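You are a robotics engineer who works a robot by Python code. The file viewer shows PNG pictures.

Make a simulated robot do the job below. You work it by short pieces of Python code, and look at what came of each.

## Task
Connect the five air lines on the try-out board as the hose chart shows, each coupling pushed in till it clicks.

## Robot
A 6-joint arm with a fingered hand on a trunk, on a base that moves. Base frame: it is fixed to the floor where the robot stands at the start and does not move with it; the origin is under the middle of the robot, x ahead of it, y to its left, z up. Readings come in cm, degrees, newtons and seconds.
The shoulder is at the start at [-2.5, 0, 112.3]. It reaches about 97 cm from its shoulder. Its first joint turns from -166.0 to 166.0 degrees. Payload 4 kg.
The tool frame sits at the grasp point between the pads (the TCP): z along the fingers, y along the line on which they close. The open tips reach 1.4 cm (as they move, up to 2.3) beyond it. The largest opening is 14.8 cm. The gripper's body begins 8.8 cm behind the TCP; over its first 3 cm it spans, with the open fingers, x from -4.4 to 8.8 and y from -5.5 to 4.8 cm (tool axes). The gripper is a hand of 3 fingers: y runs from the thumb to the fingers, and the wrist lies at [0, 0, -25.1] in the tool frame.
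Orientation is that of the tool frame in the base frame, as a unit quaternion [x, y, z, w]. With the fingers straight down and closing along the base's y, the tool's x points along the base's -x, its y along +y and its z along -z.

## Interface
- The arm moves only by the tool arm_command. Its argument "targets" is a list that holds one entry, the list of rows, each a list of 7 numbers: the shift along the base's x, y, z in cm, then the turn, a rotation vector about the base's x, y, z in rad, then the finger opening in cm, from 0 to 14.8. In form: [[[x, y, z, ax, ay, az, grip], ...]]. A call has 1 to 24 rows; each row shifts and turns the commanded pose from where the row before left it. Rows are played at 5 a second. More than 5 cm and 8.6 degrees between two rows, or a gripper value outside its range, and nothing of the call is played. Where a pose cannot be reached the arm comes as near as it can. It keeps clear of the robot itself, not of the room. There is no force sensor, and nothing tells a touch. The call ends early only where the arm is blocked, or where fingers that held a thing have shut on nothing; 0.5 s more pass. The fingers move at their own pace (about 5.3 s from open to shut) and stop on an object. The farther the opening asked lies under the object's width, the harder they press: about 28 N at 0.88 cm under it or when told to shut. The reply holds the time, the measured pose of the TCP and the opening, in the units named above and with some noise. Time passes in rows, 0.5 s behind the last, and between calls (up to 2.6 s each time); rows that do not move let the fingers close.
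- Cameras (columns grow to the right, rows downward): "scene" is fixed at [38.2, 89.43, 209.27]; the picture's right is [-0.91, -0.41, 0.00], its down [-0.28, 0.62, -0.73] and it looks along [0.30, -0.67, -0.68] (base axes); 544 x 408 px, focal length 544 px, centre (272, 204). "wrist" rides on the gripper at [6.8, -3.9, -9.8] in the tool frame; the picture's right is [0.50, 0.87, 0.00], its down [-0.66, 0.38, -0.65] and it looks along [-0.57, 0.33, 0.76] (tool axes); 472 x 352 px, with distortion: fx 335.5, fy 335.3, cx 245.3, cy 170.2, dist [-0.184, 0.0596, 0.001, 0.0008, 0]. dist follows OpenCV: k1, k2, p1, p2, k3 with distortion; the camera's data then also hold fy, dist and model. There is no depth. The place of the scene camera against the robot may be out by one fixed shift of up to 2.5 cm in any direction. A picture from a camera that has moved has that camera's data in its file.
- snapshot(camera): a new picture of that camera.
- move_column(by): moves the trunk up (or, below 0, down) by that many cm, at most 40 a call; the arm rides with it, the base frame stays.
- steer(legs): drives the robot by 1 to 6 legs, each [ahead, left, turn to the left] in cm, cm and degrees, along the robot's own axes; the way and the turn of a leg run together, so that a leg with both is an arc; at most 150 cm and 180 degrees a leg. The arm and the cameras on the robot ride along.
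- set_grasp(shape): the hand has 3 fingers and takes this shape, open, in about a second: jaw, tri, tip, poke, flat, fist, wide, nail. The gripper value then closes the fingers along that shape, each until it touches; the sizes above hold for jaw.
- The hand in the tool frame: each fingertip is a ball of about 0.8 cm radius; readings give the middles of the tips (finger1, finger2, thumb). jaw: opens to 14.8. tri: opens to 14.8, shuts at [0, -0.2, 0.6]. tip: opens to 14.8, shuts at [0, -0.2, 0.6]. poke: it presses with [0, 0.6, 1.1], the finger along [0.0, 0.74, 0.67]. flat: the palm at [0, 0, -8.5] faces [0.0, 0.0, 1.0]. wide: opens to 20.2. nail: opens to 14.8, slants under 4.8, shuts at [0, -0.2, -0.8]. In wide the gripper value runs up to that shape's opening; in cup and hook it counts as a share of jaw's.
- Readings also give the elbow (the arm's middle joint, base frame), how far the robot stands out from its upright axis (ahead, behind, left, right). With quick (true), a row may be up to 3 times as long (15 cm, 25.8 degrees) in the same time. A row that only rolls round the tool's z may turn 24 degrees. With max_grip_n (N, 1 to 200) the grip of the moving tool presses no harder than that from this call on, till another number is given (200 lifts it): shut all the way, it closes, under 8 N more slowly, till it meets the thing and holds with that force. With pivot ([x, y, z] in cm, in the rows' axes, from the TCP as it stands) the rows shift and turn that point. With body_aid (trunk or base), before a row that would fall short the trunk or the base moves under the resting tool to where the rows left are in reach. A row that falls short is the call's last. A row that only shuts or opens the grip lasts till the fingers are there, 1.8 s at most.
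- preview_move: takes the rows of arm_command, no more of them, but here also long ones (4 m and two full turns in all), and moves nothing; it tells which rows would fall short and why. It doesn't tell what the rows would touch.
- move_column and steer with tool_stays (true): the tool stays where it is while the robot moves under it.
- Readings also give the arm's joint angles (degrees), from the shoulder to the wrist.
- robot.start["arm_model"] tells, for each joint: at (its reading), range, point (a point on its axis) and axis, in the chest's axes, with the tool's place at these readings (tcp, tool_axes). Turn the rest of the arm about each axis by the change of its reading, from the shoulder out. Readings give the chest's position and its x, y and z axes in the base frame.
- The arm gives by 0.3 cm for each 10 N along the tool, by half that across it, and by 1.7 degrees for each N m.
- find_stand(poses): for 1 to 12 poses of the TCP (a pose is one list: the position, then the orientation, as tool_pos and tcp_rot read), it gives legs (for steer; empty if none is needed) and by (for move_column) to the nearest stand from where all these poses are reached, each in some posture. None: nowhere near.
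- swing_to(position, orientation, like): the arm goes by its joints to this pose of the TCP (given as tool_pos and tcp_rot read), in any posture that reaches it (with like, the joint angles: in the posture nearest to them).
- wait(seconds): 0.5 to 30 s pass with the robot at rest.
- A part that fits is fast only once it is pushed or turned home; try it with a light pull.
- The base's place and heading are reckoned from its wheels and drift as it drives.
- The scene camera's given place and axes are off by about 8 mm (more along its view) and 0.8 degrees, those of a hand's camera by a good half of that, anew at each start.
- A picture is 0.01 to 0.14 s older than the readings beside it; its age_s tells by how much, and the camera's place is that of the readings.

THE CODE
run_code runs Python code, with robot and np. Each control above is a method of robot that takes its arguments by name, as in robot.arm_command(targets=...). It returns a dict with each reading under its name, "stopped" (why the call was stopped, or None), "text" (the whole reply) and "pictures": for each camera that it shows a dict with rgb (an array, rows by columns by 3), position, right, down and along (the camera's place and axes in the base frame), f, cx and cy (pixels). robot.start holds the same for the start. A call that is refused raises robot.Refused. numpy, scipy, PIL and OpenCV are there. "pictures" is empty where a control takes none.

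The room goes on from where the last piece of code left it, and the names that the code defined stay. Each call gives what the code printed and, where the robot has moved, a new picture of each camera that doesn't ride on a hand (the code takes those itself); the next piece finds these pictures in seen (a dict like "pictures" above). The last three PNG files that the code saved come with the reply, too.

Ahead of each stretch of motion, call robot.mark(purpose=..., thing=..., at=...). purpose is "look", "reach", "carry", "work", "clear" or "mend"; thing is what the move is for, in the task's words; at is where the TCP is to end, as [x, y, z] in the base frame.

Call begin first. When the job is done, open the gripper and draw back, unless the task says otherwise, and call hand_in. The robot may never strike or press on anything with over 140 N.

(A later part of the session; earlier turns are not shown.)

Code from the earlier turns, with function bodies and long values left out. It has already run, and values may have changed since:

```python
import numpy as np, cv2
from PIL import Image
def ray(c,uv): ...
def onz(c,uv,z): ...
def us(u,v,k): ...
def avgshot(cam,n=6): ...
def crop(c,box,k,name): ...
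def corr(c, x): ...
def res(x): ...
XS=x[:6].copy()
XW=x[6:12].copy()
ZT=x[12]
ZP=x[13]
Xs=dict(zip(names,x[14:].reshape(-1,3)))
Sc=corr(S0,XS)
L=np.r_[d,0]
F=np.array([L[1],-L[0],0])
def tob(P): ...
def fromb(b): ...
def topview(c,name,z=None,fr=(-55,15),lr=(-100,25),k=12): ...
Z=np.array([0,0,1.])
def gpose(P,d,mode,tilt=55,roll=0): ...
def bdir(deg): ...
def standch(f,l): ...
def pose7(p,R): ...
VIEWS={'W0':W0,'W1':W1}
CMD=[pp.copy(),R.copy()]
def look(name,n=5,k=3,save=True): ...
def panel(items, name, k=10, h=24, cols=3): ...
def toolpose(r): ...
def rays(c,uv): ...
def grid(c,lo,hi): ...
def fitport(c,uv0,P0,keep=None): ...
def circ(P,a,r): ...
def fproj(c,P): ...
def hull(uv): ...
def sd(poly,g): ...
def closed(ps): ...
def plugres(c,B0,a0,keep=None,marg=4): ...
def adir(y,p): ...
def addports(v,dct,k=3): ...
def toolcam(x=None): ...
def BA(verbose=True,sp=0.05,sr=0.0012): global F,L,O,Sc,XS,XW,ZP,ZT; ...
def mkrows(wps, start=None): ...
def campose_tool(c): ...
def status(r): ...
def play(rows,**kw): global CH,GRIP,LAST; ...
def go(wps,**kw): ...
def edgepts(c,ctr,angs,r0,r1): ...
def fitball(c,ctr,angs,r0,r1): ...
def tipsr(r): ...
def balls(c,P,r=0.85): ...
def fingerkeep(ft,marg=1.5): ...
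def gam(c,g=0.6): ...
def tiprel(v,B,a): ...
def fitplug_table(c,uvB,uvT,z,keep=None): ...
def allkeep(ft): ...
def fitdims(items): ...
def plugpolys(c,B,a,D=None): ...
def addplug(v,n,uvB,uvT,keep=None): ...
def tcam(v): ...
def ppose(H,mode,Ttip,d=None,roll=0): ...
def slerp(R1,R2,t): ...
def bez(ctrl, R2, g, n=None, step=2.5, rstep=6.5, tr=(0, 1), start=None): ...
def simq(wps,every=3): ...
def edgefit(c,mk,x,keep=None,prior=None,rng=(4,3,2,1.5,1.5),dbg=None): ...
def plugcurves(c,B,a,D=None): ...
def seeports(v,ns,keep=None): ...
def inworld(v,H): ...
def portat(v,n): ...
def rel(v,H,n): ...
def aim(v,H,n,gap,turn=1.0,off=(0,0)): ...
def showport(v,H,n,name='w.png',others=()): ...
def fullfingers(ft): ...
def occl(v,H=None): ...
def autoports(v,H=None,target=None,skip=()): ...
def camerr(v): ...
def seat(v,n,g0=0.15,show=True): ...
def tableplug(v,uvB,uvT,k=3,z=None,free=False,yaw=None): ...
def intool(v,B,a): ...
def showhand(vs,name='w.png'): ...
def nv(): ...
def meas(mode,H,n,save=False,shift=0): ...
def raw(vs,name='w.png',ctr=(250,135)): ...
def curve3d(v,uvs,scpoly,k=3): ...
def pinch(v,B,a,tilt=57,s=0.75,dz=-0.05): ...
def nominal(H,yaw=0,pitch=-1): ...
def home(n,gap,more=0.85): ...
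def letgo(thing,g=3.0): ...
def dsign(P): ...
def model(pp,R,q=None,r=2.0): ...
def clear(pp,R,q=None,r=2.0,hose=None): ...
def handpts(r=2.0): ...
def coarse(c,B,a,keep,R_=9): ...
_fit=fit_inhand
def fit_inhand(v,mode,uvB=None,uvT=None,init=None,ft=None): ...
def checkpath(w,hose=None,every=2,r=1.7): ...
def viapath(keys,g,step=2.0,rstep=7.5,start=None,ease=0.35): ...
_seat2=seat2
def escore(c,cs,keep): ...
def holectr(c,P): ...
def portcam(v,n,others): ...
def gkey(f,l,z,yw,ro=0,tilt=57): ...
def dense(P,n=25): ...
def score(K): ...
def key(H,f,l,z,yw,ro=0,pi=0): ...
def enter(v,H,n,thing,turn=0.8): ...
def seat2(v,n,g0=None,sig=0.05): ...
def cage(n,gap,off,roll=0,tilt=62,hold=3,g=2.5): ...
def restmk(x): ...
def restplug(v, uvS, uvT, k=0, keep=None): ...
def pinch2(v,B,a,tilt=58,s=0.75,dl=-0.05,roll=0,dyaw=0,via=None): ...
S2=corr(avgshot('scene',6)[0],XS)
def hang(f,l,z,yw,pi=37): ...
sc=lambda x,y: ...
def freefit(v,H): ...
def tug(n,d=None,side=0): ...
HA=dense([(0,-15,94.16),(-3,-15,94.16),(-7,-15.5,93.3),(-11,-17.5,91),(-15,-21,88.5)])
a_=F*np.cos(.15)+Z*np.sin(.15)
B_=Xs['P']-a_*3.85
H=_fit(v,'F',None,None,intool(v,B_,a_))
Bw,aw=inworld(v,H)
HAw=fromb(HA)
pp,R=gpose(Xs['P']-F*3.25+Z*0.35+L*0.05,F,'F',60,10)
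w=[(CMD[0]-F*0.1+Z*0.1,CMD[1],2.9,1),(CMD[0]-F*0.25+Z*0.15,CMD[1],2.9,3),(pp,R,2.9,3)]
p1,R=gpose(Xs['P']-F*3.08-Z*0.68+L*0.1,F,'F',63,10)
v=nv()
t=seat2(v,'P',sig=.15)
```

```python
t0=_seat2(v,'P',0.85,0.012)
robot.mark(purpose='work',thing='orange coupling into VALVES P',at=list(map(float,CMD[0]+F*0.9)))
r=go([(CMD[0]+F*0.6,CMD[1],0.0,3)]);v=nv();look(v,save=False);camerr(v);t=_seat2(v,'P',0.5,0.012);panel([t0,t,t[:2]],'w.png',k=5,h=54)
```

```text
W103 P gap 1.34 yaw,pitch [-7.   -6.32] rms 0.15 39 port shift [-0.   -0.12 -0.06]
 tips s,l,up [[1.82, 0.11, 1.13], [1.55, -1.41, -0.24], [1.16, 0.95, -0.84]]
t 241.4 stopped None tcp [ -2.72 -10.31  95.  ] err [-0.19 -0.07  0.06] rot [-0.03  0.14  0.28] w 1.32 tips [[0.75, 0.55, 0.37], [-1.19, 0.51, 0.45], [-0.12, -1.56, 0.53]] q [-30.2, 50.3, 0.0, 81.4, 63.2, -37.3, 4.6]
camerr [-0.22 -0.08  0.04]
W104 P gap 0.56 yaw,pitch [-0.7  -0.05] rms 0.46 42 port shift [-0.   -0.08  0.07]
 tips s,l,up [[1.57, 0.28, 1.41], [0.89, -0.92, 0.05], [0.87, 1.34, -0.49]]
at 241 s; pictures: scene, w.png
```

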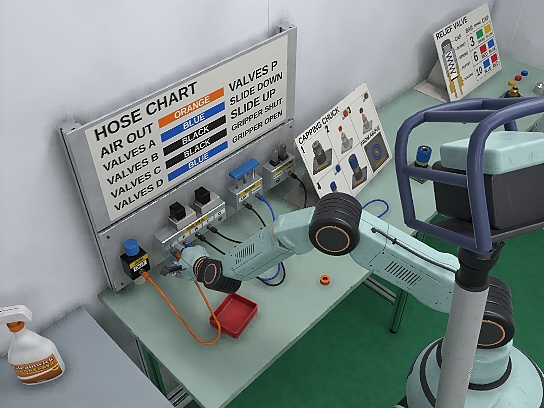

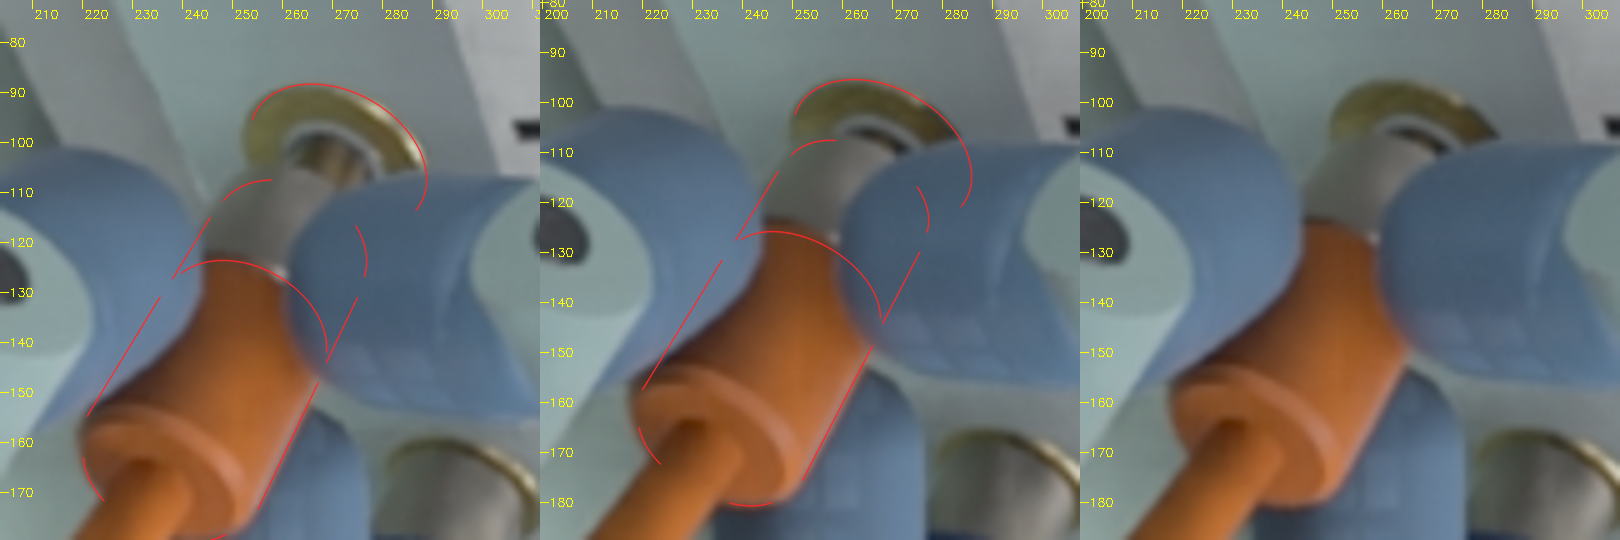

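```python
p0,R=CMD[0].copy(),CMD[1].copy()
go([(p0-L*0.05,R,0.0,2),(p0+F*1.0-L*0.12-Z*0.1,R,0.0,4)],max_grip_n=22);v=nv();look(v,save=False);camerr(v);home.t=t=seat2(v,'P');panel([t,t[:2]],'w.png',k=5,h=50)
```

```text
t 242.9 stopped None tcp [ -2.23 -10.28  94.99] err [-0.71  0.08  0.15] rot [-0.09  0.15  0.38] w 1.51 tips [[0.65, 0.43, 0.27], [-1.26, 0.48, 0.48], [0.03, -1.51, 0.46]] q [-29.9, 50.9, 0.0, 80.1, 63.8, -36.7, 3.6]
camerr [-0.83  0.03  0.13]
W105 P gap 0.71 yaw,pitch [-8.02 -7.22] rms 0.16 30 port shift [-0.   -0.09 -0.07]
 tips s,l,up [[1.77, 0.1, 1.2], [1.57, -1.21, -0.17], [1.3, 1.1, -0.5]]
at 243 s; pictures: scene, w.png
```

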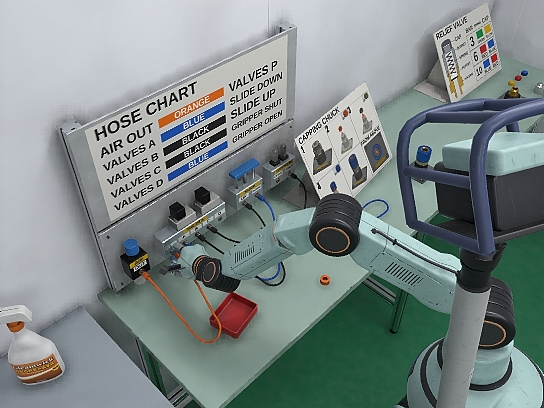

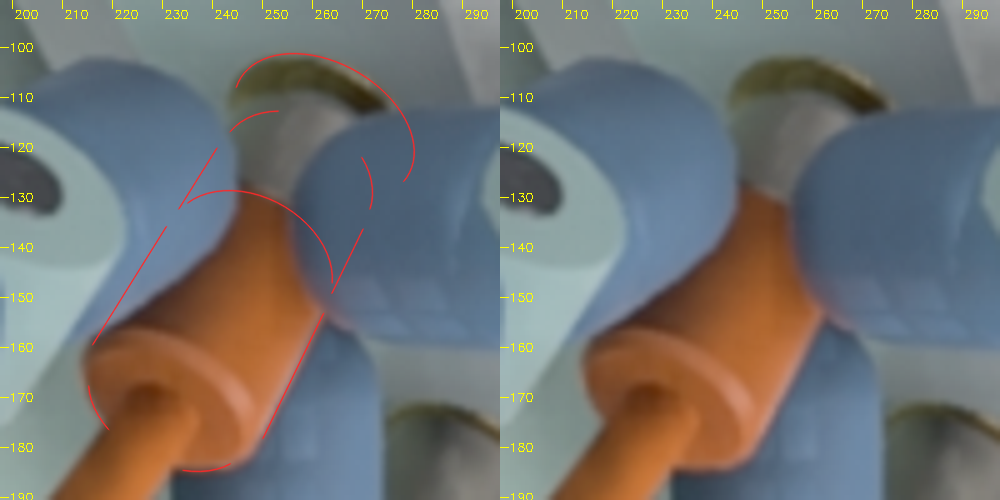

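```python
go([(CMD[0]+F*0.28-Z*0.17-L*0.15,CMD[1],0.0,2)]);v=nv();look(v,save=False);camerr(v);home.t=t=_seat2(v,'P',0,0.01);panel([t,t[:2]],'w.png',k=5,h=50)
```

```text
t 243.4 stopped None tcp [ -1.75 -10.45  94.94] err [-0.5   0.07  0.27] rot [-0.   -0.08  0.46] w 1.51 tips [[0.65, 0.43, 0.27], [-1.32, 0.57, 0.52], [0.03, -1.51, 0.46]] q [-29.7, 51.1, 0.0, 79.5, 63.7, -36.4, 3.5]
camerr [-0.63  0.2   0.31]
W106 P gap -0.04 yaw,pitch [ 0.47 -2.  ] rms 0.30 33 port shift [ 0.    0.05 -0.01]
 tips s,l,up [[1.64, 0.23, 1.36], [1.17, -1.13, -0.02], [1.19, 1.33, -0.3]]
at 243 s; pictures: scene, w.png
```

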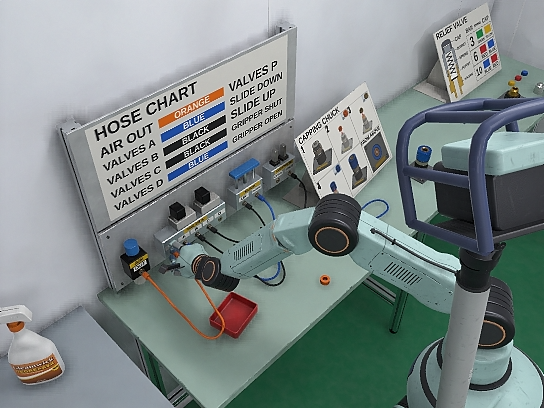

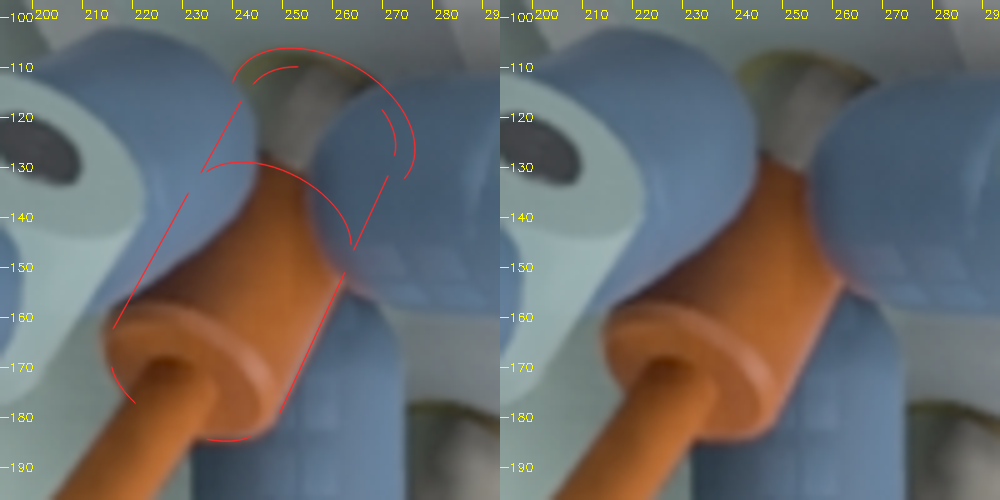

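```python
ok=tug('P',1.25,Z*0.25+L*0.15)
Sn2=corr(avgshot('scene',5)[0],XS)
im=np.hstack([np.array(Image.fromarray(c_['rgb']).crop((190,275,270,350)).resize((640,600),Image.BICUBIC)) for c_ in(Sc,Sn2)]);Image.fromarray(im).save('s.png')
topview(S2,'top.png',fr=(-45,5),lr=(-90,-20),k=16)
```

```text
t 244.5 stopped None tcp [ -2.01 -10.49  94.95] err [ 0.49 -0.13  0.03] rot [ 0.   -0.29  0.36] w 1.39 tips [[0.85, 0.5, 0.44], [-1.23, 0.72, 0.53], [-0.04, -1.36, 0.51]] q [-29.9, 50.7, 0.0, 80.6, 62.6, -37.2, 4.9]
camerr [ 0.45 -0.16 -0.02]
W107 P gap -0.05 yaw,pitch [ 2.76 -1.76] rms 0.29 37 port shift [ 0.   -0.09  0.  ]
 tips s,l,up [[1.72, 0.27, 1.38], [1.02, -1.18, 0.04], [1.11, 1.18, -0.37]]
TUG P True 0.47
at 244 s; pictures: scene, t.png, s.png, top.png
```

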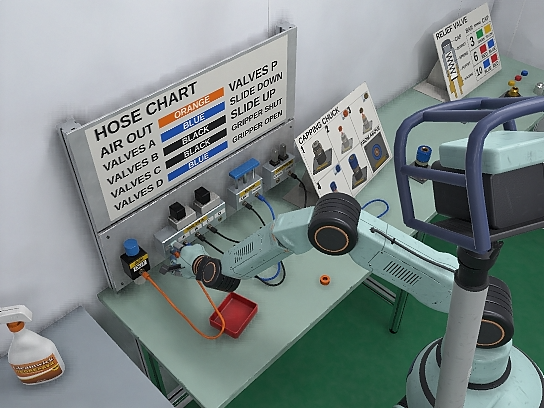

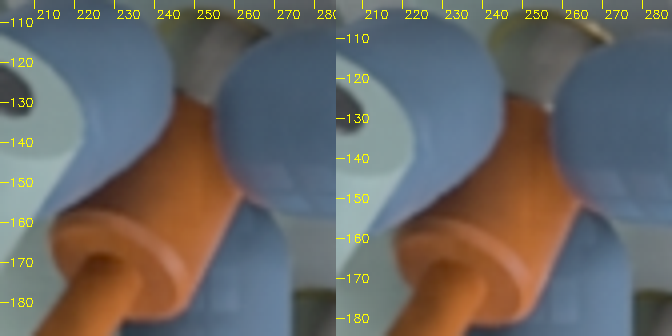

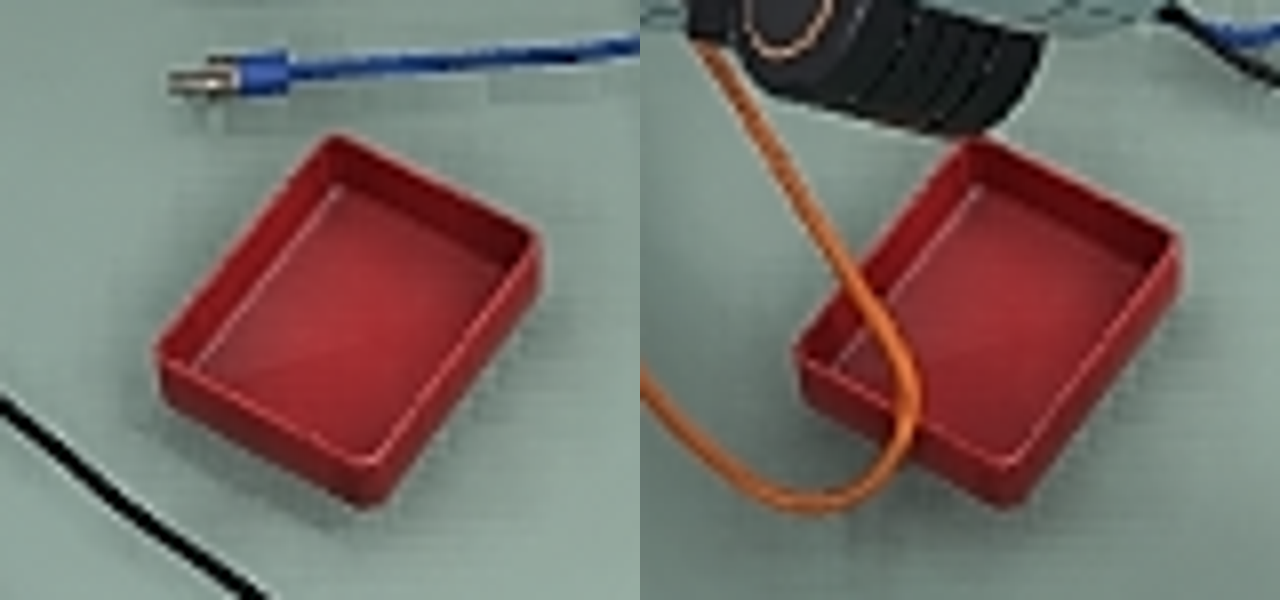

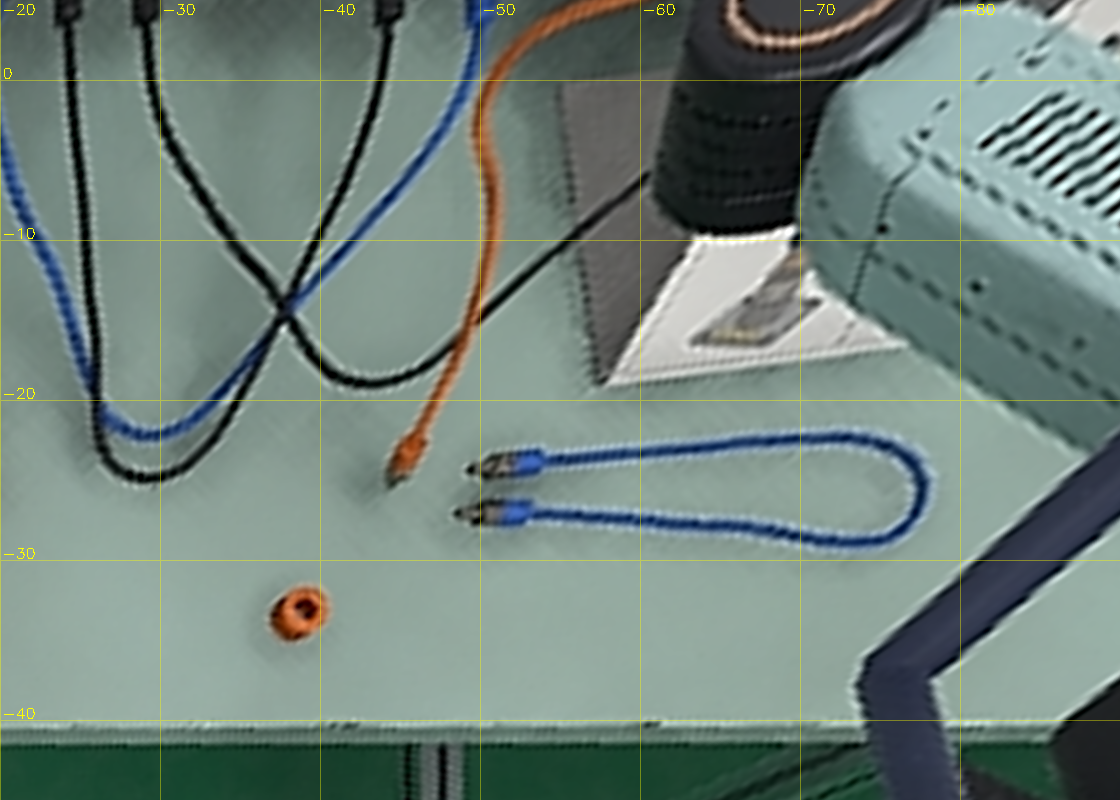

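```python
B2=fromb([-27.38,-52.7,ZT]);a2=bdir(88);B1=fromb([-23.97,-53.4,ZT]);a1=bdir(97)
PG=B2+a2*0.75;ah=a2;lf=np.cross(Z,ah);N1=np.linspace(B1,B1+3*a1,12)
for r_ in(2.1,1.8,1.5): print(r_,{k:round(x[3]-0.42,2) for k,x in clear(*gpose(PG,ah,'F',58),None,r_,N1).items()})
print(handpts(1.8))
pp,R2=gpose(PG+Z*2.4-ah*1.7-lf*0.5,ah,'F',58);st=(CMD[0]+F*0.3,CMD[1])
keys=[(st[0]+Z*4-F*2.5+L*0.5,CMD[1]),gkey(-15,-24,101,5,0,66),gkey(-22,-40,100,42,0,68),gkey(-26.5,-52,94,78,0,60),(pp,R2)]
w=viapath(keys,2.9,step=3.2,start=st);print(len(w));checkpath(w+[gpose(PG,ah,'F',58)],None,1,2.1);q=simq(w,50)
```

```text
2.1 {'f1': np.float64(2.34), 'f2': np.float64(-0.78), 'th': np.float64(3.43), 'body': np.float64(7.21), 'cam': np.float64(13.09)}
1.8 {'f1': np.float64(2.19), 'f2': np.float64(-0.55), 'th': np.float64(3.16), 'body': np.float64(7.21), 'cam': np.float64(13.09)}
1.5 {'f1': np.float64(2.05), 'f2': np.float64(-0.33), 'th': np.float64(2.89), 'body': np.float64(7.21), 'cam': np.float64(13.09)}
{'f1tip': (array([1.56, 0.9 , 0.55]), 0.85), 'f1k': (array([ 2.42,  1.4 , -1.1 ]), 1.0), 'f1m': (array([ 4.29,  2.48, -3.8 ]), 1.15), 'f1b': (array([ 3.2 ,  1.85, -9.  ]), 1.15), 'f2tip': (array([-1.56,  0.9 ,  0.55]), 0.85), 'f2k': (array([-2.42,  1.4 , -1.1 ]), 1.0), 'f2m': (array([-4.29,  2.48, -3.8 ]), 1.15), 'f2b': (array([-3.2 ,  1.85, -9.  ]), 1.15), 'thtip': (array([ 0.  , -1.8 ,  0.55]), 0.85), 'thk': (array([ 0. , -2.8, -1.1]), 1.0), 'thm': (array([ 0.  , -4.96, -3.8 ]), 1.15), 'thb': (array([ 0. , -3.7, -9. ]), 1.15), 'cam': (array([  7.4 ,  -4.26, -10.53]), 1.9)}
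22
0 [ -3. -10.  96.] [-31.  49.   0.  82.  65. -38.   3.] sign 40.6(f2) table 8.4(th) board 0.5(f1) 
1 [ -4. -10.  98.] [-32.  46.   0.  84.  66. -38.   2.] sign 40.5(f2) table 10.3(th) board 1.5(f1) 
2 [ -6. -10. 100.] [-33.  42.   0.  90.  65. -39.   5.] sign 40.0(f2) table 12.2(th) board 3.9(f1) 
3 [ -8. -12. 101.] [-32.  37.   0.  98.  60. -40.  12.] sign 38.0(f2) table 13.3(th) board 6.1(f1) 
4 [-10. -15. 101.] [-30.  33.   0. 105.  53. -40.  20.] sign 35.7(f2) table 14.0(th) board 7.9(f1) 
5 [-12. -18. 102.] [-28.  30.   0. 112.  45. -41.  28.] sign 33.2(f2) table 14.5(th) board 9.5(f1) 
6 [-13. -20. 102.] [-24.  27.   0. 118.  36. -42.  37.] sign 30.7(f2) table 14.8(th) board 11.1(f1) 
7 [-15. -23. 102.] [-20.  24.   0. 124.  24. -43.  46.] sign 28.2(f2) table 15.0(th) board 12.6(f1) 
8 [-16. -26. 102.] [-14.  22.   0. 129.   9. -46.  55.] sign 25.6(f2) table 15.0(f2) board 14.1(f1) 
9 [-18. -29. 102.] [ -7.  21.   0. 133.  -8. -49.  63.] sign 22.9(f2) table 14.8(f2) board 15.5(f1) 
10 [-19. -32. 102.] [  2.  21.   0. 134. -26. -53.  70.] sign 20.2(f2) table 14.6(f2) board 16.8(f1) 
11 [-20. -35. 102.] [ 11.  22.   0. 133. -43. -57.  75.] sign 17.6(f2) table 14.3(f2) board 18.1(f1) 
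12 [-21. -37. 101.] [ 19.  24.   0. 130. -60. -61.  79.] sign 15.3(f2) table 14.1(f2) board 19.2(f2) 
13 [-22. -40. 101.] [ 25.  27.   0. 125. -74. -64.  83.] sign 13.3(f2) table 14.0(f2) board 20.0(f2) 
14 [-23. -42. 101.] [ 29.  29.   0. 119. -87. -67.  87.] sign 11.7(f2) table 13.6(th) board 20.8(f2) 
15 [-24. -45. 100.] [ 33.  33.   0. 113. -98. -71.  90.] sign 10.2(f2) table 12.8(th) board 21.7(f2) 
16 [-25. -48.  99.] [  36.   36.    0.  105. -108.  -76.   92.] sign 9.0(f2) table 11.7(th) board 22.0(f2) 
17 [-26. -50.  97.] [  37.   41.    0.   97. -117.  -80.   93.] sign 8.0(f2) table 10.2(th) board 22.2(f2) 
18 [-26. -52.  95.] [  38.   46.    0.   89. -124.  -84.   93.] sign 6.9(f2) table 8.2(th) board 22.1(f2) 
19 [-27. -53.  92.] [  37.   51.    0.   83. -129.  -86.   92.] sign 5.4(f2) table 5.4(f2) board 21.9(f2) 
20 [-27. -54.  90.] [  37.   54.    0.   79. -131.  -87.   91.] sign 4.3(f2) table 3.2(th) board 21.4(wrist) 
21 [-27. -54.  89.] [  37.   56.    0.   77. -132.  -87.   90.] sign 3.6(f2) table 2.1(f2) board 20.9(wrist) 
22 [-27. -52.  87.] [  35.   57.    0.   80. -131.  -84.   88.] sign 2.9(f2) table -0.3(f2) board 21.2(wrist) 
0 [ -3. -10.  96.] [-31.  49.   0.  82.  65. -38.   3.] 
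21 [-27. -54.  89.] [  37.   56.    0.   77. -132.  -87.   90.] 
max step 17.8
at 244 s; pictures: none, as the robot has not moved
```

```python
letgo('orange coupling in VALVES P')
robot.mark(purpose='reach',thing='second blue air line coupling',at=list(map(float,gpose(PG,ah,'F',58)[0])))
keys[0]=(CMD[0]+Z*4-F*2.5+L*0.5,CMD[1])
w=viapath(keys,2.9,step=3.2);w=[(x[0],x[1],2.9 if i<14 else 2.5,1) for i,x in enumerate(w)]
r=go(w);v=nv();look(v);VK=v
c=corr(VIEWS[v],XW);B,a=tableplug(v,*coarse(c,B2,a2,occl(v),12),k=0);t1=tableplug.t;Bb,ab=tableplug(v,*coarse(c,B1,a1,occl(v),12),k=0);panel([t1,tableplug.t],'a.png',k=5,h=50)
```

```text
t 246.0 stopped None tcp [ -2.08 -10.49  94.87] err [ 0.12 -0.13 -0.05] rot [-0.11  0.09  0.23] w 3.14 tips [[1.69, 1.11, 0.48], [-1.98, 1.13, 0.56], [-0.01, -2.3, 0.6]] q [-29.9, 50.8, 0.0, 80.5, 63.2, -37.0, 4.3]
t 250.8 stopped None tcp [-26.68 -53.73  89.19] err [ 0.24 -0.02  0.02] rot [ 0.09 -0.08  0.23] w 2.43 tips [[1.72, 0.94, 0.65], [-1.85, 1.07, 0.58], [-0.05, -2.09, 0.53]] q [36.7, 56.9, 0.0, 75.8, -132.2, -87.8, 90.5]
W108 plug B [-27.25 -52.64  85.7 ] yaw 89.9 pitch 0.1 rms 0.15 90
W108 plug B [-24.02 -53.39  85.7 ] yaw 96.9 pitch 0.1 rms 0.15 104
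at 251 s; pictures: scene, w.png, a.png
```

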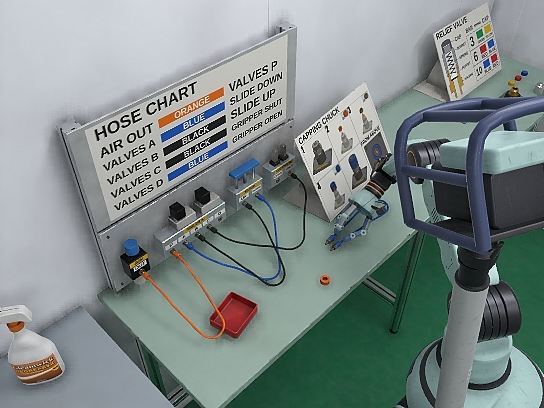

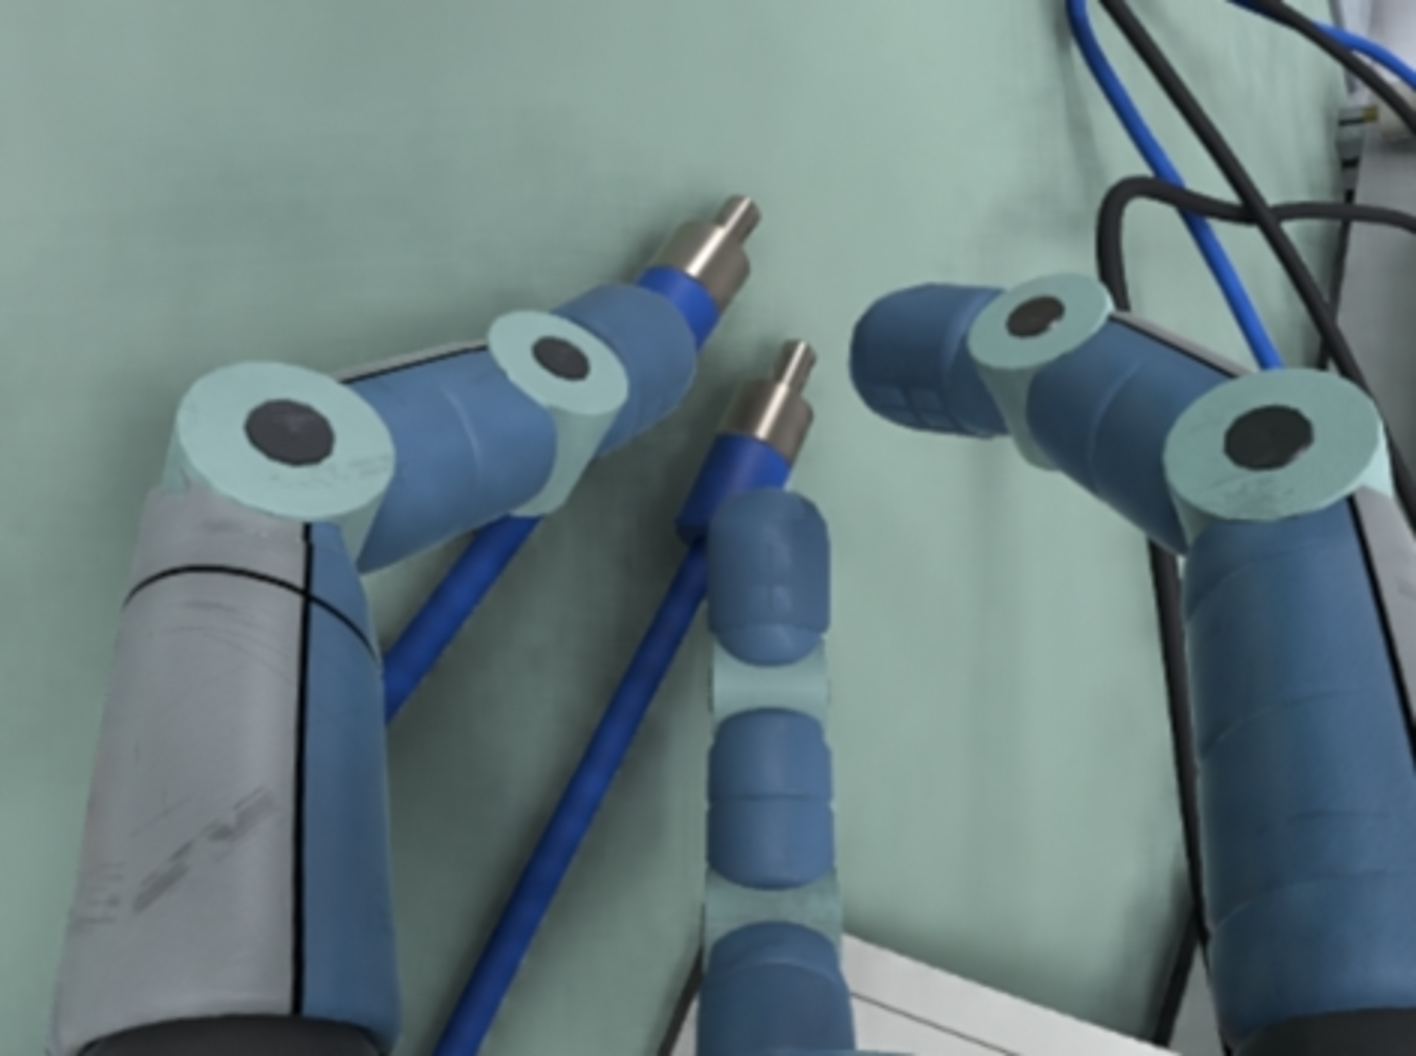

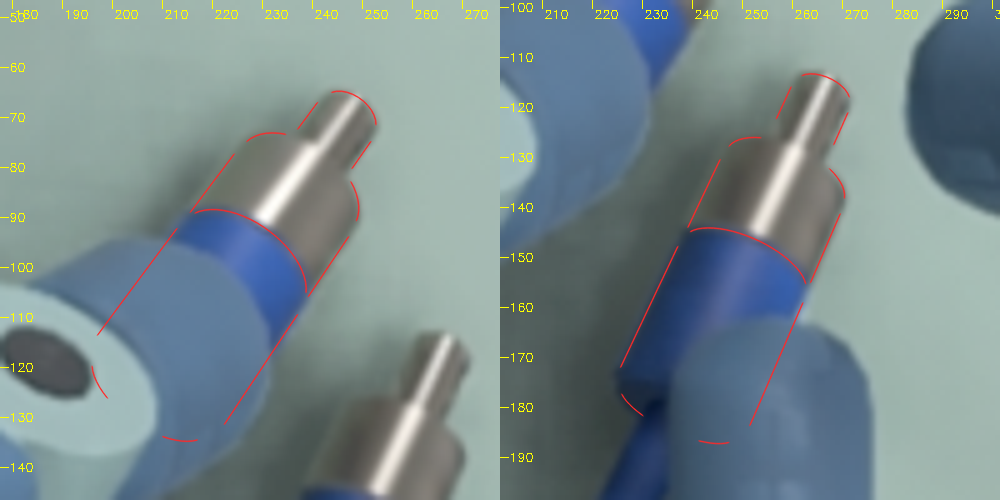

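```python
e=(campose_tool(VIEWS[VK])[0]-CMD[0])*[1,1,0];ah=a*[1,1,0];ah/=np.linalg.norm(ah);lf=np.cross(Z,ah);print(tob(CMD[0]+e)-tob(CMD[0]))
pp,R=gpose(B+a*0.8-Z*0.07-e,ah,'F',58)
r=go([(pp+Z*1.5+lf*0.32-ah*0.2,R,2.5,2),(pp+Z*0.5+lf*0.38,R,2.5,2),(pp+lf*0.55,R,2.5,2),(pp+lf*0.55,R,0.9,1)],max_grip_n=10)
v=nv();look(v,save=False);tiprel(v,B+lf*0.55,a);H=fit_inhand(v,'F',init=intool(v,B+lf*0.55,a));showhand([(v,H)])
```

```text
[ 0.17 -0.16  0.  ]
t 253.4 stopped None tcp [-27.85 -51.88  86.71] err [ 0.12 -0.16  0.01] rot [ 0.12 -0.1   0.12] w 1.46 tips [[0.6, 0.41, 0.19], [-1.24, 1.0, 0.52], [0.01, -1.32, 0.52]] q [35.2, 57.8, 0.0, 78.7, -132.4, -85.2, 87.5]
camerr [ 0.17 -0.08 -0.02]
[ 1.38 -0.05  1.49]
[ 0.97 -1.48  0.21]
[0.93 1.15 0.14]
W109 s 0.89 delta 0.06 yaw 0.5 pitch -3.5 tip [0.88 0.61 3.38] px [275.87  98.67] dists [1.38, 1.37, 1.27] rms 0.18 n 62
at 253 s; pictures: scene, w.png
```

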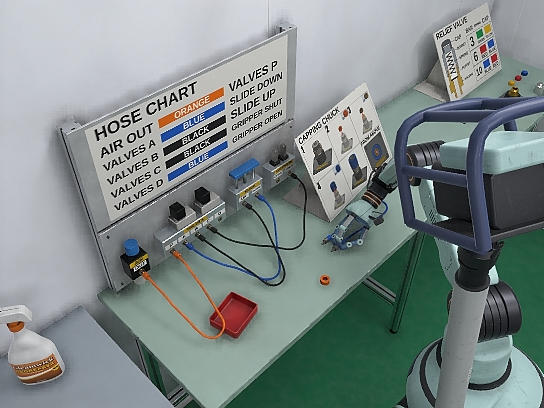

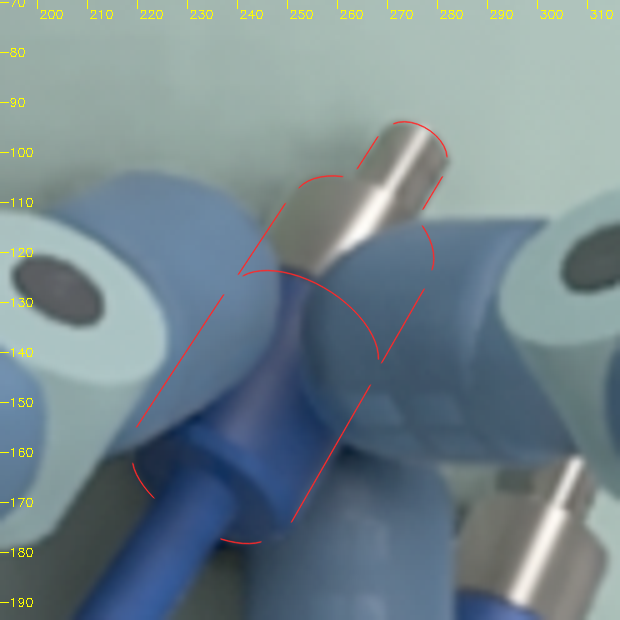

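```python
Hn=nominal(H,1,-3)
keys=[key(Hn,-28,-49.5,99,88,0,12),key(Hn,-29,-53,121,68,0,27),key(Hn,-24,-56,136,30,0,35),hang(-24,-65,87.5,0,35)]
w=viapath(keys,0.9,step=2.9,rstep=6);print(len(w))
keys2=[key(Hn,-15,-53,133,0,0,32),key(Hn,-8,-38,117,0,0,20),key(Hn,-5,-30,102,0,0,6)]
w2=viapath(keys2,0.9,step=2.6,start=keys[-1]);checkpath(w+w2,None,2);q=simq(w+w2,100)
```

```text
26
0 [-28. -52.  88.] [  35.   57.    0.   79. -132.  -86.   88.] sign 3.9(f2) table 0.8(f2) board 21.3(wrist) 
2 [-28. -52.  92.] [  37.   54.    0.   79. -130.  -92.   89.] sign 6.1(f2) table 5.5(f2) board 21.7(wrist) 
4 [-28. -53.  98.] [  39.   51.    0.   79. -127.  -99.   92.] sign 8.9(f2) table 10.9(f2) board 22.5(wrist) 
6 [-29. -54. 103.] [  41.   47.    0.   81. -124. -105.   95.] sign 12.0(f2) table 16.0(f2) board 23.7(f2) 
8 [-29. -54. 109.] [  44.   43.    0.   83. -120. -109.   98.] sign 15.6(f2) table 21.2(f2) board 24.7(f2) 
10 [-30. -55. 114.] [  47.   37.    0.   87. -115. -111.  102.] sign 19.3(f2) table 26.4(f2) board 25.9(f2) 
12 [-30. -56. 120.] [  50.   30.    0.   93. -107. -111.  106.] sign 23.0(f2) table 30.4(wrist) board 27.0(f2) 
14 [-30. -57. 125.] [  53.   23.    0.   99.  -98. -108.  111.] sign 26.2(f2) table 34.2(wrist) board 27.5(f2) 
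16 [-29. -57. 130.] [  54.   15.    0.  105.  -89. -101.  116.] sign 28.4(f2) table 37.7(wrist) board 26.7(f2) 
18 [-28. -58. 134.] [ 53.   8.   0. 110. -81. -92. 118.] sign 29.9(f2) table 40.5(wrist) board 25.5(f2) 
20 [-26. -58. 136.] [ 50.   1.   0. 115. -73. -80. 119.] sign 30.5(f2) table 42.4(wrist) board 24.0(f2) 
22 [-23. -57. 138.] [ 44.  -5.   0. 118. -64. -64. 117.] sign 30.5(f2) table 44.3(wrist) board 21.7(f2) 
24 [-21. -57. 139.] [ 36.  -7.   0. 118. -52. -48. 109.] sign 29.8(th) table 45.4(wrist) board 19.3(f2) 
26 [-20. -57. 138.] [ 33.  -7.   0. 119. -48. -45. 105.] sign 28.8(th) table 45.0(wrist) board 18.6(th) 
28 [-19. -55. 134.] [ 29.  -6.   0. 122. -41. -44.  97.] sign 25.3(f2) table 42.4(wrist) board 17.7(th) 
30 [-18. -52. 130.] [ 23.  -4.   0. 125. -33. -44.  88.] sign 21.6(f2) table 39.8(wrist) board 16.5(f1) 
32 [-16. -48. 127.] [ 17.  -1.   0. 126. -23. -43.  80.] sign 18.6(f2) table 37.8(wrist) board 15.0(f1) 
34 [-15. -45. 124.] [ 10.   2.   0. 126. -14. -42.  71.] sign 16.8(f2) table 35.7(f2) board 13.3(f1) 
36 [-13. -42. 121.] [  4.   6.   0. 125.  -5. -41.  64.] sign 16.2(f2) table 32.7(f2) board 11.6(f1) 
38 [-12. -38. 117.] [ -1.  10.   0. 123.   3. -40.  59.] sign 16.6(f2) table 29.5(f2) board 10.1(f1) 
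40 [-11. -36. 113.] [ -5.  15.   0. 121.   9. -39.  54.] sign 17.3(f2) table 25.8(f2) board 8.9(f1) 
42 [-10. -33. 109.] [ -8.  19.   0. 119.  14. -37.  51.] sign 18.5(f2) table 22.0(f2) board 7.8(f1) 
44 [ -9. -31. 105.] [-10.  24.   0. 115.  19. -35.  48.] sign 20.0(f2) table 18.0(f2) board 6.9(f1) 
46 [ -9. -30. 102.] [-11.  27.   0. 114.  21. -34.  46.] sign 21.0(f2) table 15.6(f2) board 6.5(f1) 
0 [-28. -52.  88.] [  35.   57.    0.   79. -132.  -86.   88.] 
46 [ -9. -30. 102.] [-11.  27.   0. 114.  21. -34.  46.] 
max step 9.1
at 253 s; pictures: none, as the robot has not moved
```

```python
keys=[key(Hn,-28,-49.5,99,86,0,8),key(Hn,-28.5,-53,120,62,0,22),key(Hn,-23.5,-56,135,28,0,33),hang(-24,-65,87.5,0,35)]
w=viapath(keys,0.9,step=3.1,rstep=6.5);rows=mkrows(w);print(len(rows));q=simq(w,6)
pv=robot.preview_move(targets=[rows[:24]]);print(pv['text'][:400])
```

```text
23
0 [-28. -52.  88.] [  35.   57.    0.   80. -132.  -86.   88.] 
6 [-29. -54. 105.] [  42.   42.    0.   86. -124. -100.   96.] 
12 [-30. -56. 123.] [  52.   22.    0.  102. -102. -102.  109.] 
18 [-25. -57. 136.] [ 48.  -1.   0. 117. -71. -74. 118.] 
22 [-20. -57. 139.] [ 34.  -7.   0. 118. -49. -45. 107.] 
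max step 9.7
every row is in reach
fingertips at the last pose, as now bent (base frame): [[68.8, -28.6, 139.3], [68.6, -30.1, 138.1], [69.6, -27.7, 138.0]]
at 253 s; pictures: scene
```

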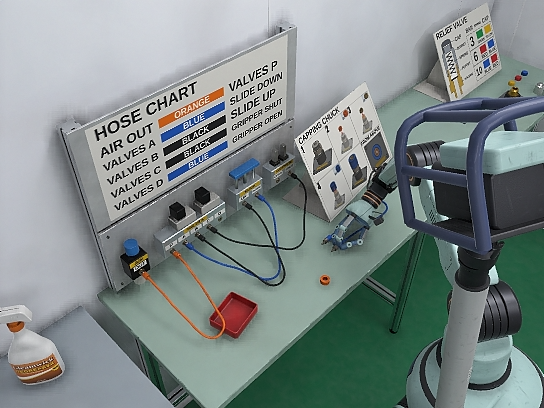

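```python
robot.mark(purpose='carry',thing='blue air line coupling to VALVES D',at=list(map(float,key(Hn,-1.8,-28.5,ZP,0)[0])))
r=play(rows);v=nv();look(v,k=2);Sn=corr(avgshot('scene',4)[0],XS);crop(Sn,(220,70,460,310),5,'s.png');H=fit_inhand(v,'F',init=H)
```

```text
t 258.4 stopped None tcp [-19.79 -57.16 138.7 ] err [ 0.31 -0.07  0.07] rot [ 0.07 -0.01  0.44] w 1.39 tips [[0.63, 0.31, 0.12], [-1.24, 1.0, 0.52], [0.01, -1.32, 0.52]] q [34.1, -6.8, 0.0, 117.5, -49.3, -45.4, 107.1]
W110 s 0.81 delta 0.15 yaw 2.4 pitch -2.4 tip [0.96 0.52 3.46] px [275.08  95.62] dists [1.48, 1.38, 1.27] rms 0.16 n 61
at 259 s; pictures: scene, w.png, s.png
```

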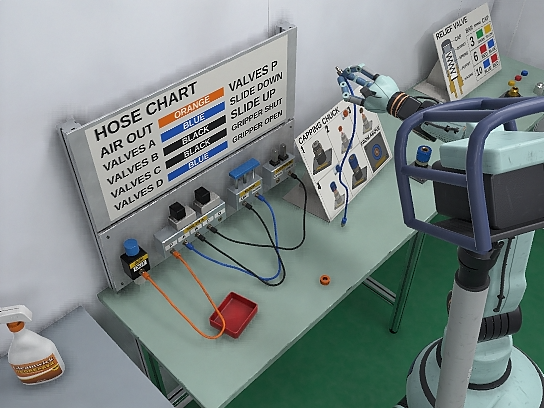

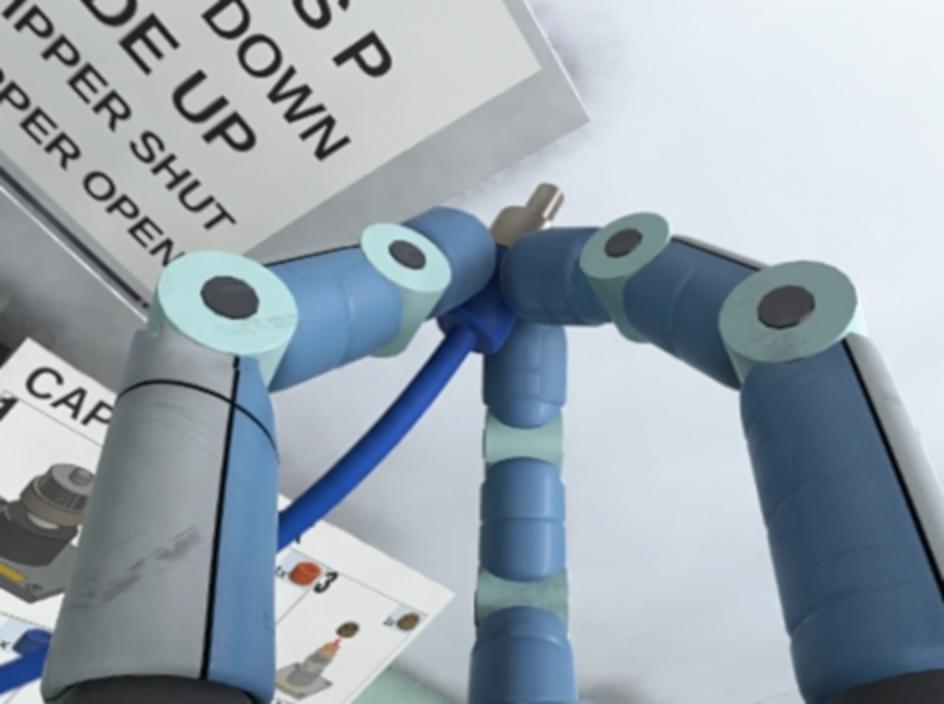

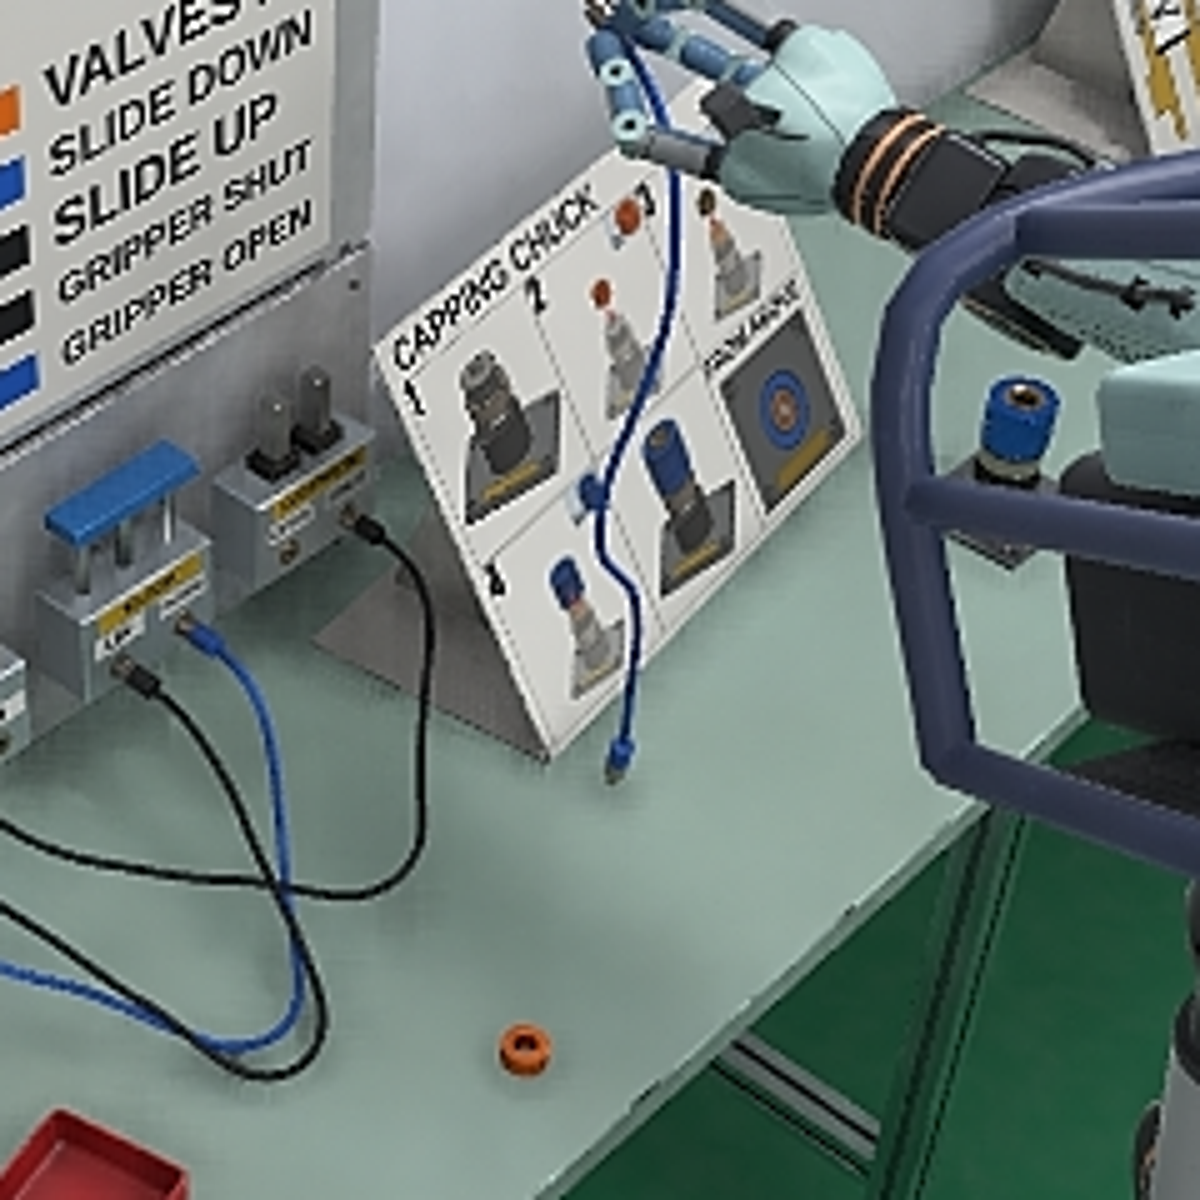

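```python
Sn=corr(avgshot('scene',8)[0],XS);sc=lambda x,y:np.array(us(x,y,5))+[220,70]
for z in(85.2,87,89,91): print(z,tob(onz(Sn,sc(611,782),z)))
pts=[(640,50),(668,130),(676,230),(665,330),(635,410),(606,480),(600,540),(615,570),(636,600),(636,660),(626,735),(611,782)]
zs=[136.8,133,126,120,115.5,111.5,108,105.5,102,97,91,87]
for p_,z in zip(pts,zs): print(p_,tob(onz(Sn,sc(*p_),z)))
crop(Sn,(315,150,375,250),10,'s.png')
cw=corr(VIEWS[v],XW)
for uv in[(450,350),(380,440),(285,522),(40,660),(0,682)]:
    o,d=ray(cw,us(*uv,2));P=o+d*np.linspace(5,40,200)[:,None];U=fproj(Sn,P);C=dense([sc(*p_) for p_ in pts],200);dd=np.linalg.norm(U[:,None]-C[None],axis=2).min(1);print(uv,tob(P[dd.argmin()]),dd.min().round(1))
```

```text
85.2 [-22.94 -59.08  85.2 ]
87 [-23.95 -57.62  87.  ]
89 [-25.08 -55.99  89.  ]
91 [-26.2  -54.36  91.  ]
(640, 50) [-19.61 -58.52 136.8 ]
(668, 130) [-21.84 -58.63 133.  ]
(676, 230) [-21.87 -60.38 126.  ]
(665, 330) [-22.41 -59.72 120.  ]
(635, 410) [-22.39 -57.79 115.5 ]
(606, 480) [-22.3 -55.9 111.5]
(600, 540) [-22.99 -55.   108.  ]
(615, 570) [-23.59 -55.95 105.5 ]
(636, 600) [-23.85 -58.04 102.  ]
(636, 660) [-24.08 -58.48  97.  ]
(626, 735) [-24.27 -58.14  91.  ]
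(611, 782) [-23.95 -57.62  87.  ]
(450, 350) [-22.39 -55.74 137.98] 0.1
(380, 440) [-22.8  -56.45 136.15] 0.2
(285, 522) [-23.4  -56.73 133.91] 0.3
(40, 660) [-24.88 -56.19 128.1 ] 0.1
(0, 682) [-21.61 -60.21 116.89] 0.1
at 259 s; pictures: s.png
```

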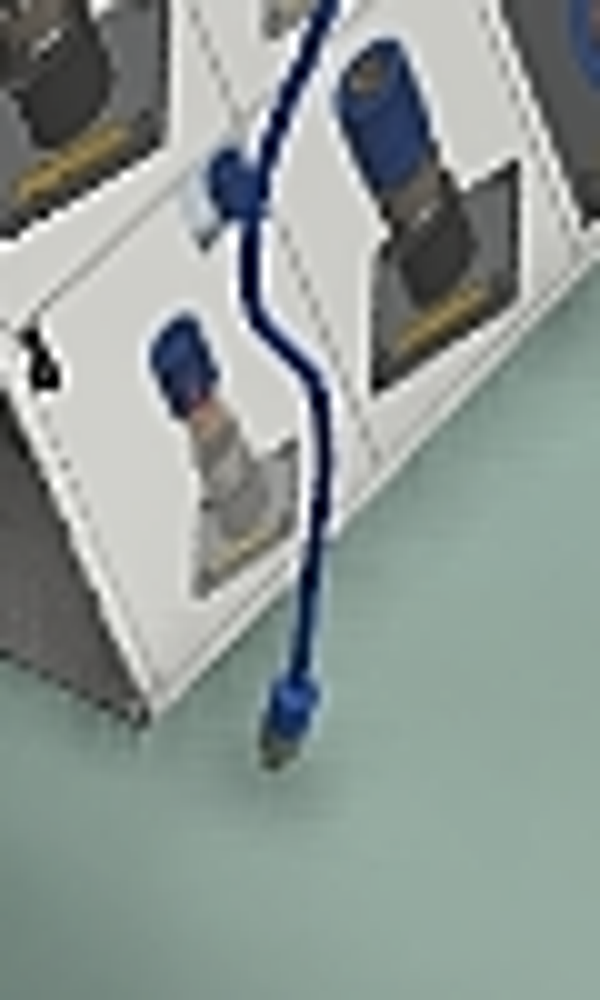

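```python
keys2=[key(Hn,-18.5,-66.5,140,-18,0,35),key(Hn,-17.5,-65,133,-22,0,33),key(Hn,-12,-48,121,-18,0,24),key(Hn,-7,-34,110,-8,0,14)]
w2=viapath(keys2,0.9,step=2.5);print(len(w2));checkpath(w2,None,2)
r=go(w2);v=nv();look(v,k=2);Sn=corr(avgshot('scene',4)[0],XS);crop(Sn,(200,110,440,350),5,'s.png');H=fit_inhand(v,'F',init=H)
```

```text
25
0 [-20. -58. 139.] [ 35.  -7.   0. 118. -48. -45. 106.] sign 29.6(th) table 45.6(wrist) board 18.9(th) 
2 [-21. -62. 139.] [ 37.  -7.   0. 118. -44. -42. 103.] sign 30.2(th) table 45.7(wrist) board 19.5(th) 
4 [-22. -65. 138.] [ 33.  -7.   0. 118. -23. -34.  85.] sign 29.9(th) table 46.1(wrist) board 19.7(th) 
6 [-21. -64. 134.] [ 29.  -5.   0. 123. -10. -37.  73.] sign 25.9(th) table 42.8(wrist) board 19.0(th) 
8 [-20. -62. 130.] [ 24.  -2.   0. 126.  -2. -40.  65.] sign 22.0(th) table 40.0(wrist) board 18.0(th) 
10 [-19. -58. 127.] [ 18.  -1.   0. 127.   8. -42.  58.] sign 18.9(th) table 38.1(wrist) board 16.9(th) 
12 [-18. -54. 125.] [ 11.   1.   0. 128.  16. -43.  51.] sign 16.6(th) table 36.2(f2) board 15.8(th) 
14 [-16. -50. 122.] [  5.   3.   0. 128.  23. -44.  46.] sign 15.3(f2) table 34.2(f2) board 14.6(th) 
16 [-15. -46. 120.] [ -0.   6.   0. 127.  27. -45.  43.] sign 14.4(f2) table 31.9(f2) board 13.5(th) 
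18 [-14. -43. 117.] [ -4.   9.   0. 126.  29. -45.  42.] sign 14.7(f2) table 29.3(f2) board 12.2(f1) 
20 [-13. -39. 114.] [ -8.  13.   0. 123.  31. -44.  41.] sign 16.2(f2) table 26.7(f2) board 10.8(f1) 
22 [-11. -35. 112.] [-11.  17.   0. 121.  31. -42.  41.] sign 18.5(f2) table 24.1(f2) board 9.4(f1) 
24 [-10. -33. 110.] [-12.  19.   0. 119.  32. -41.  40.] sign 19.5(f2) table 22.7(f2) board 8.7(f1) 
t 264.9 stopped None tcp [-10.26 -33.43 109.99] err [ 0.23 -0.04 -0.01] rot [-0.04  0.2   0.29] w 1.4 tips [[0.63, 0.31, 0.12], [-1.21, 0.91, 0.52], [0.03, -1.44, 0.54]] q [-11.7, 19.0, 0.0, 118.7, 31.2, -40.9, 40.7]
W111 s 0.86 delta 0.04 yaw 1.0 pitch -0.7 tip [1.05 0.59 3.31] px [277.62  96.31] dists [1.39, 1.35, 1.31] rms 0.14 n 63
at 265 s; pictures: scene, w.png, s.png
```

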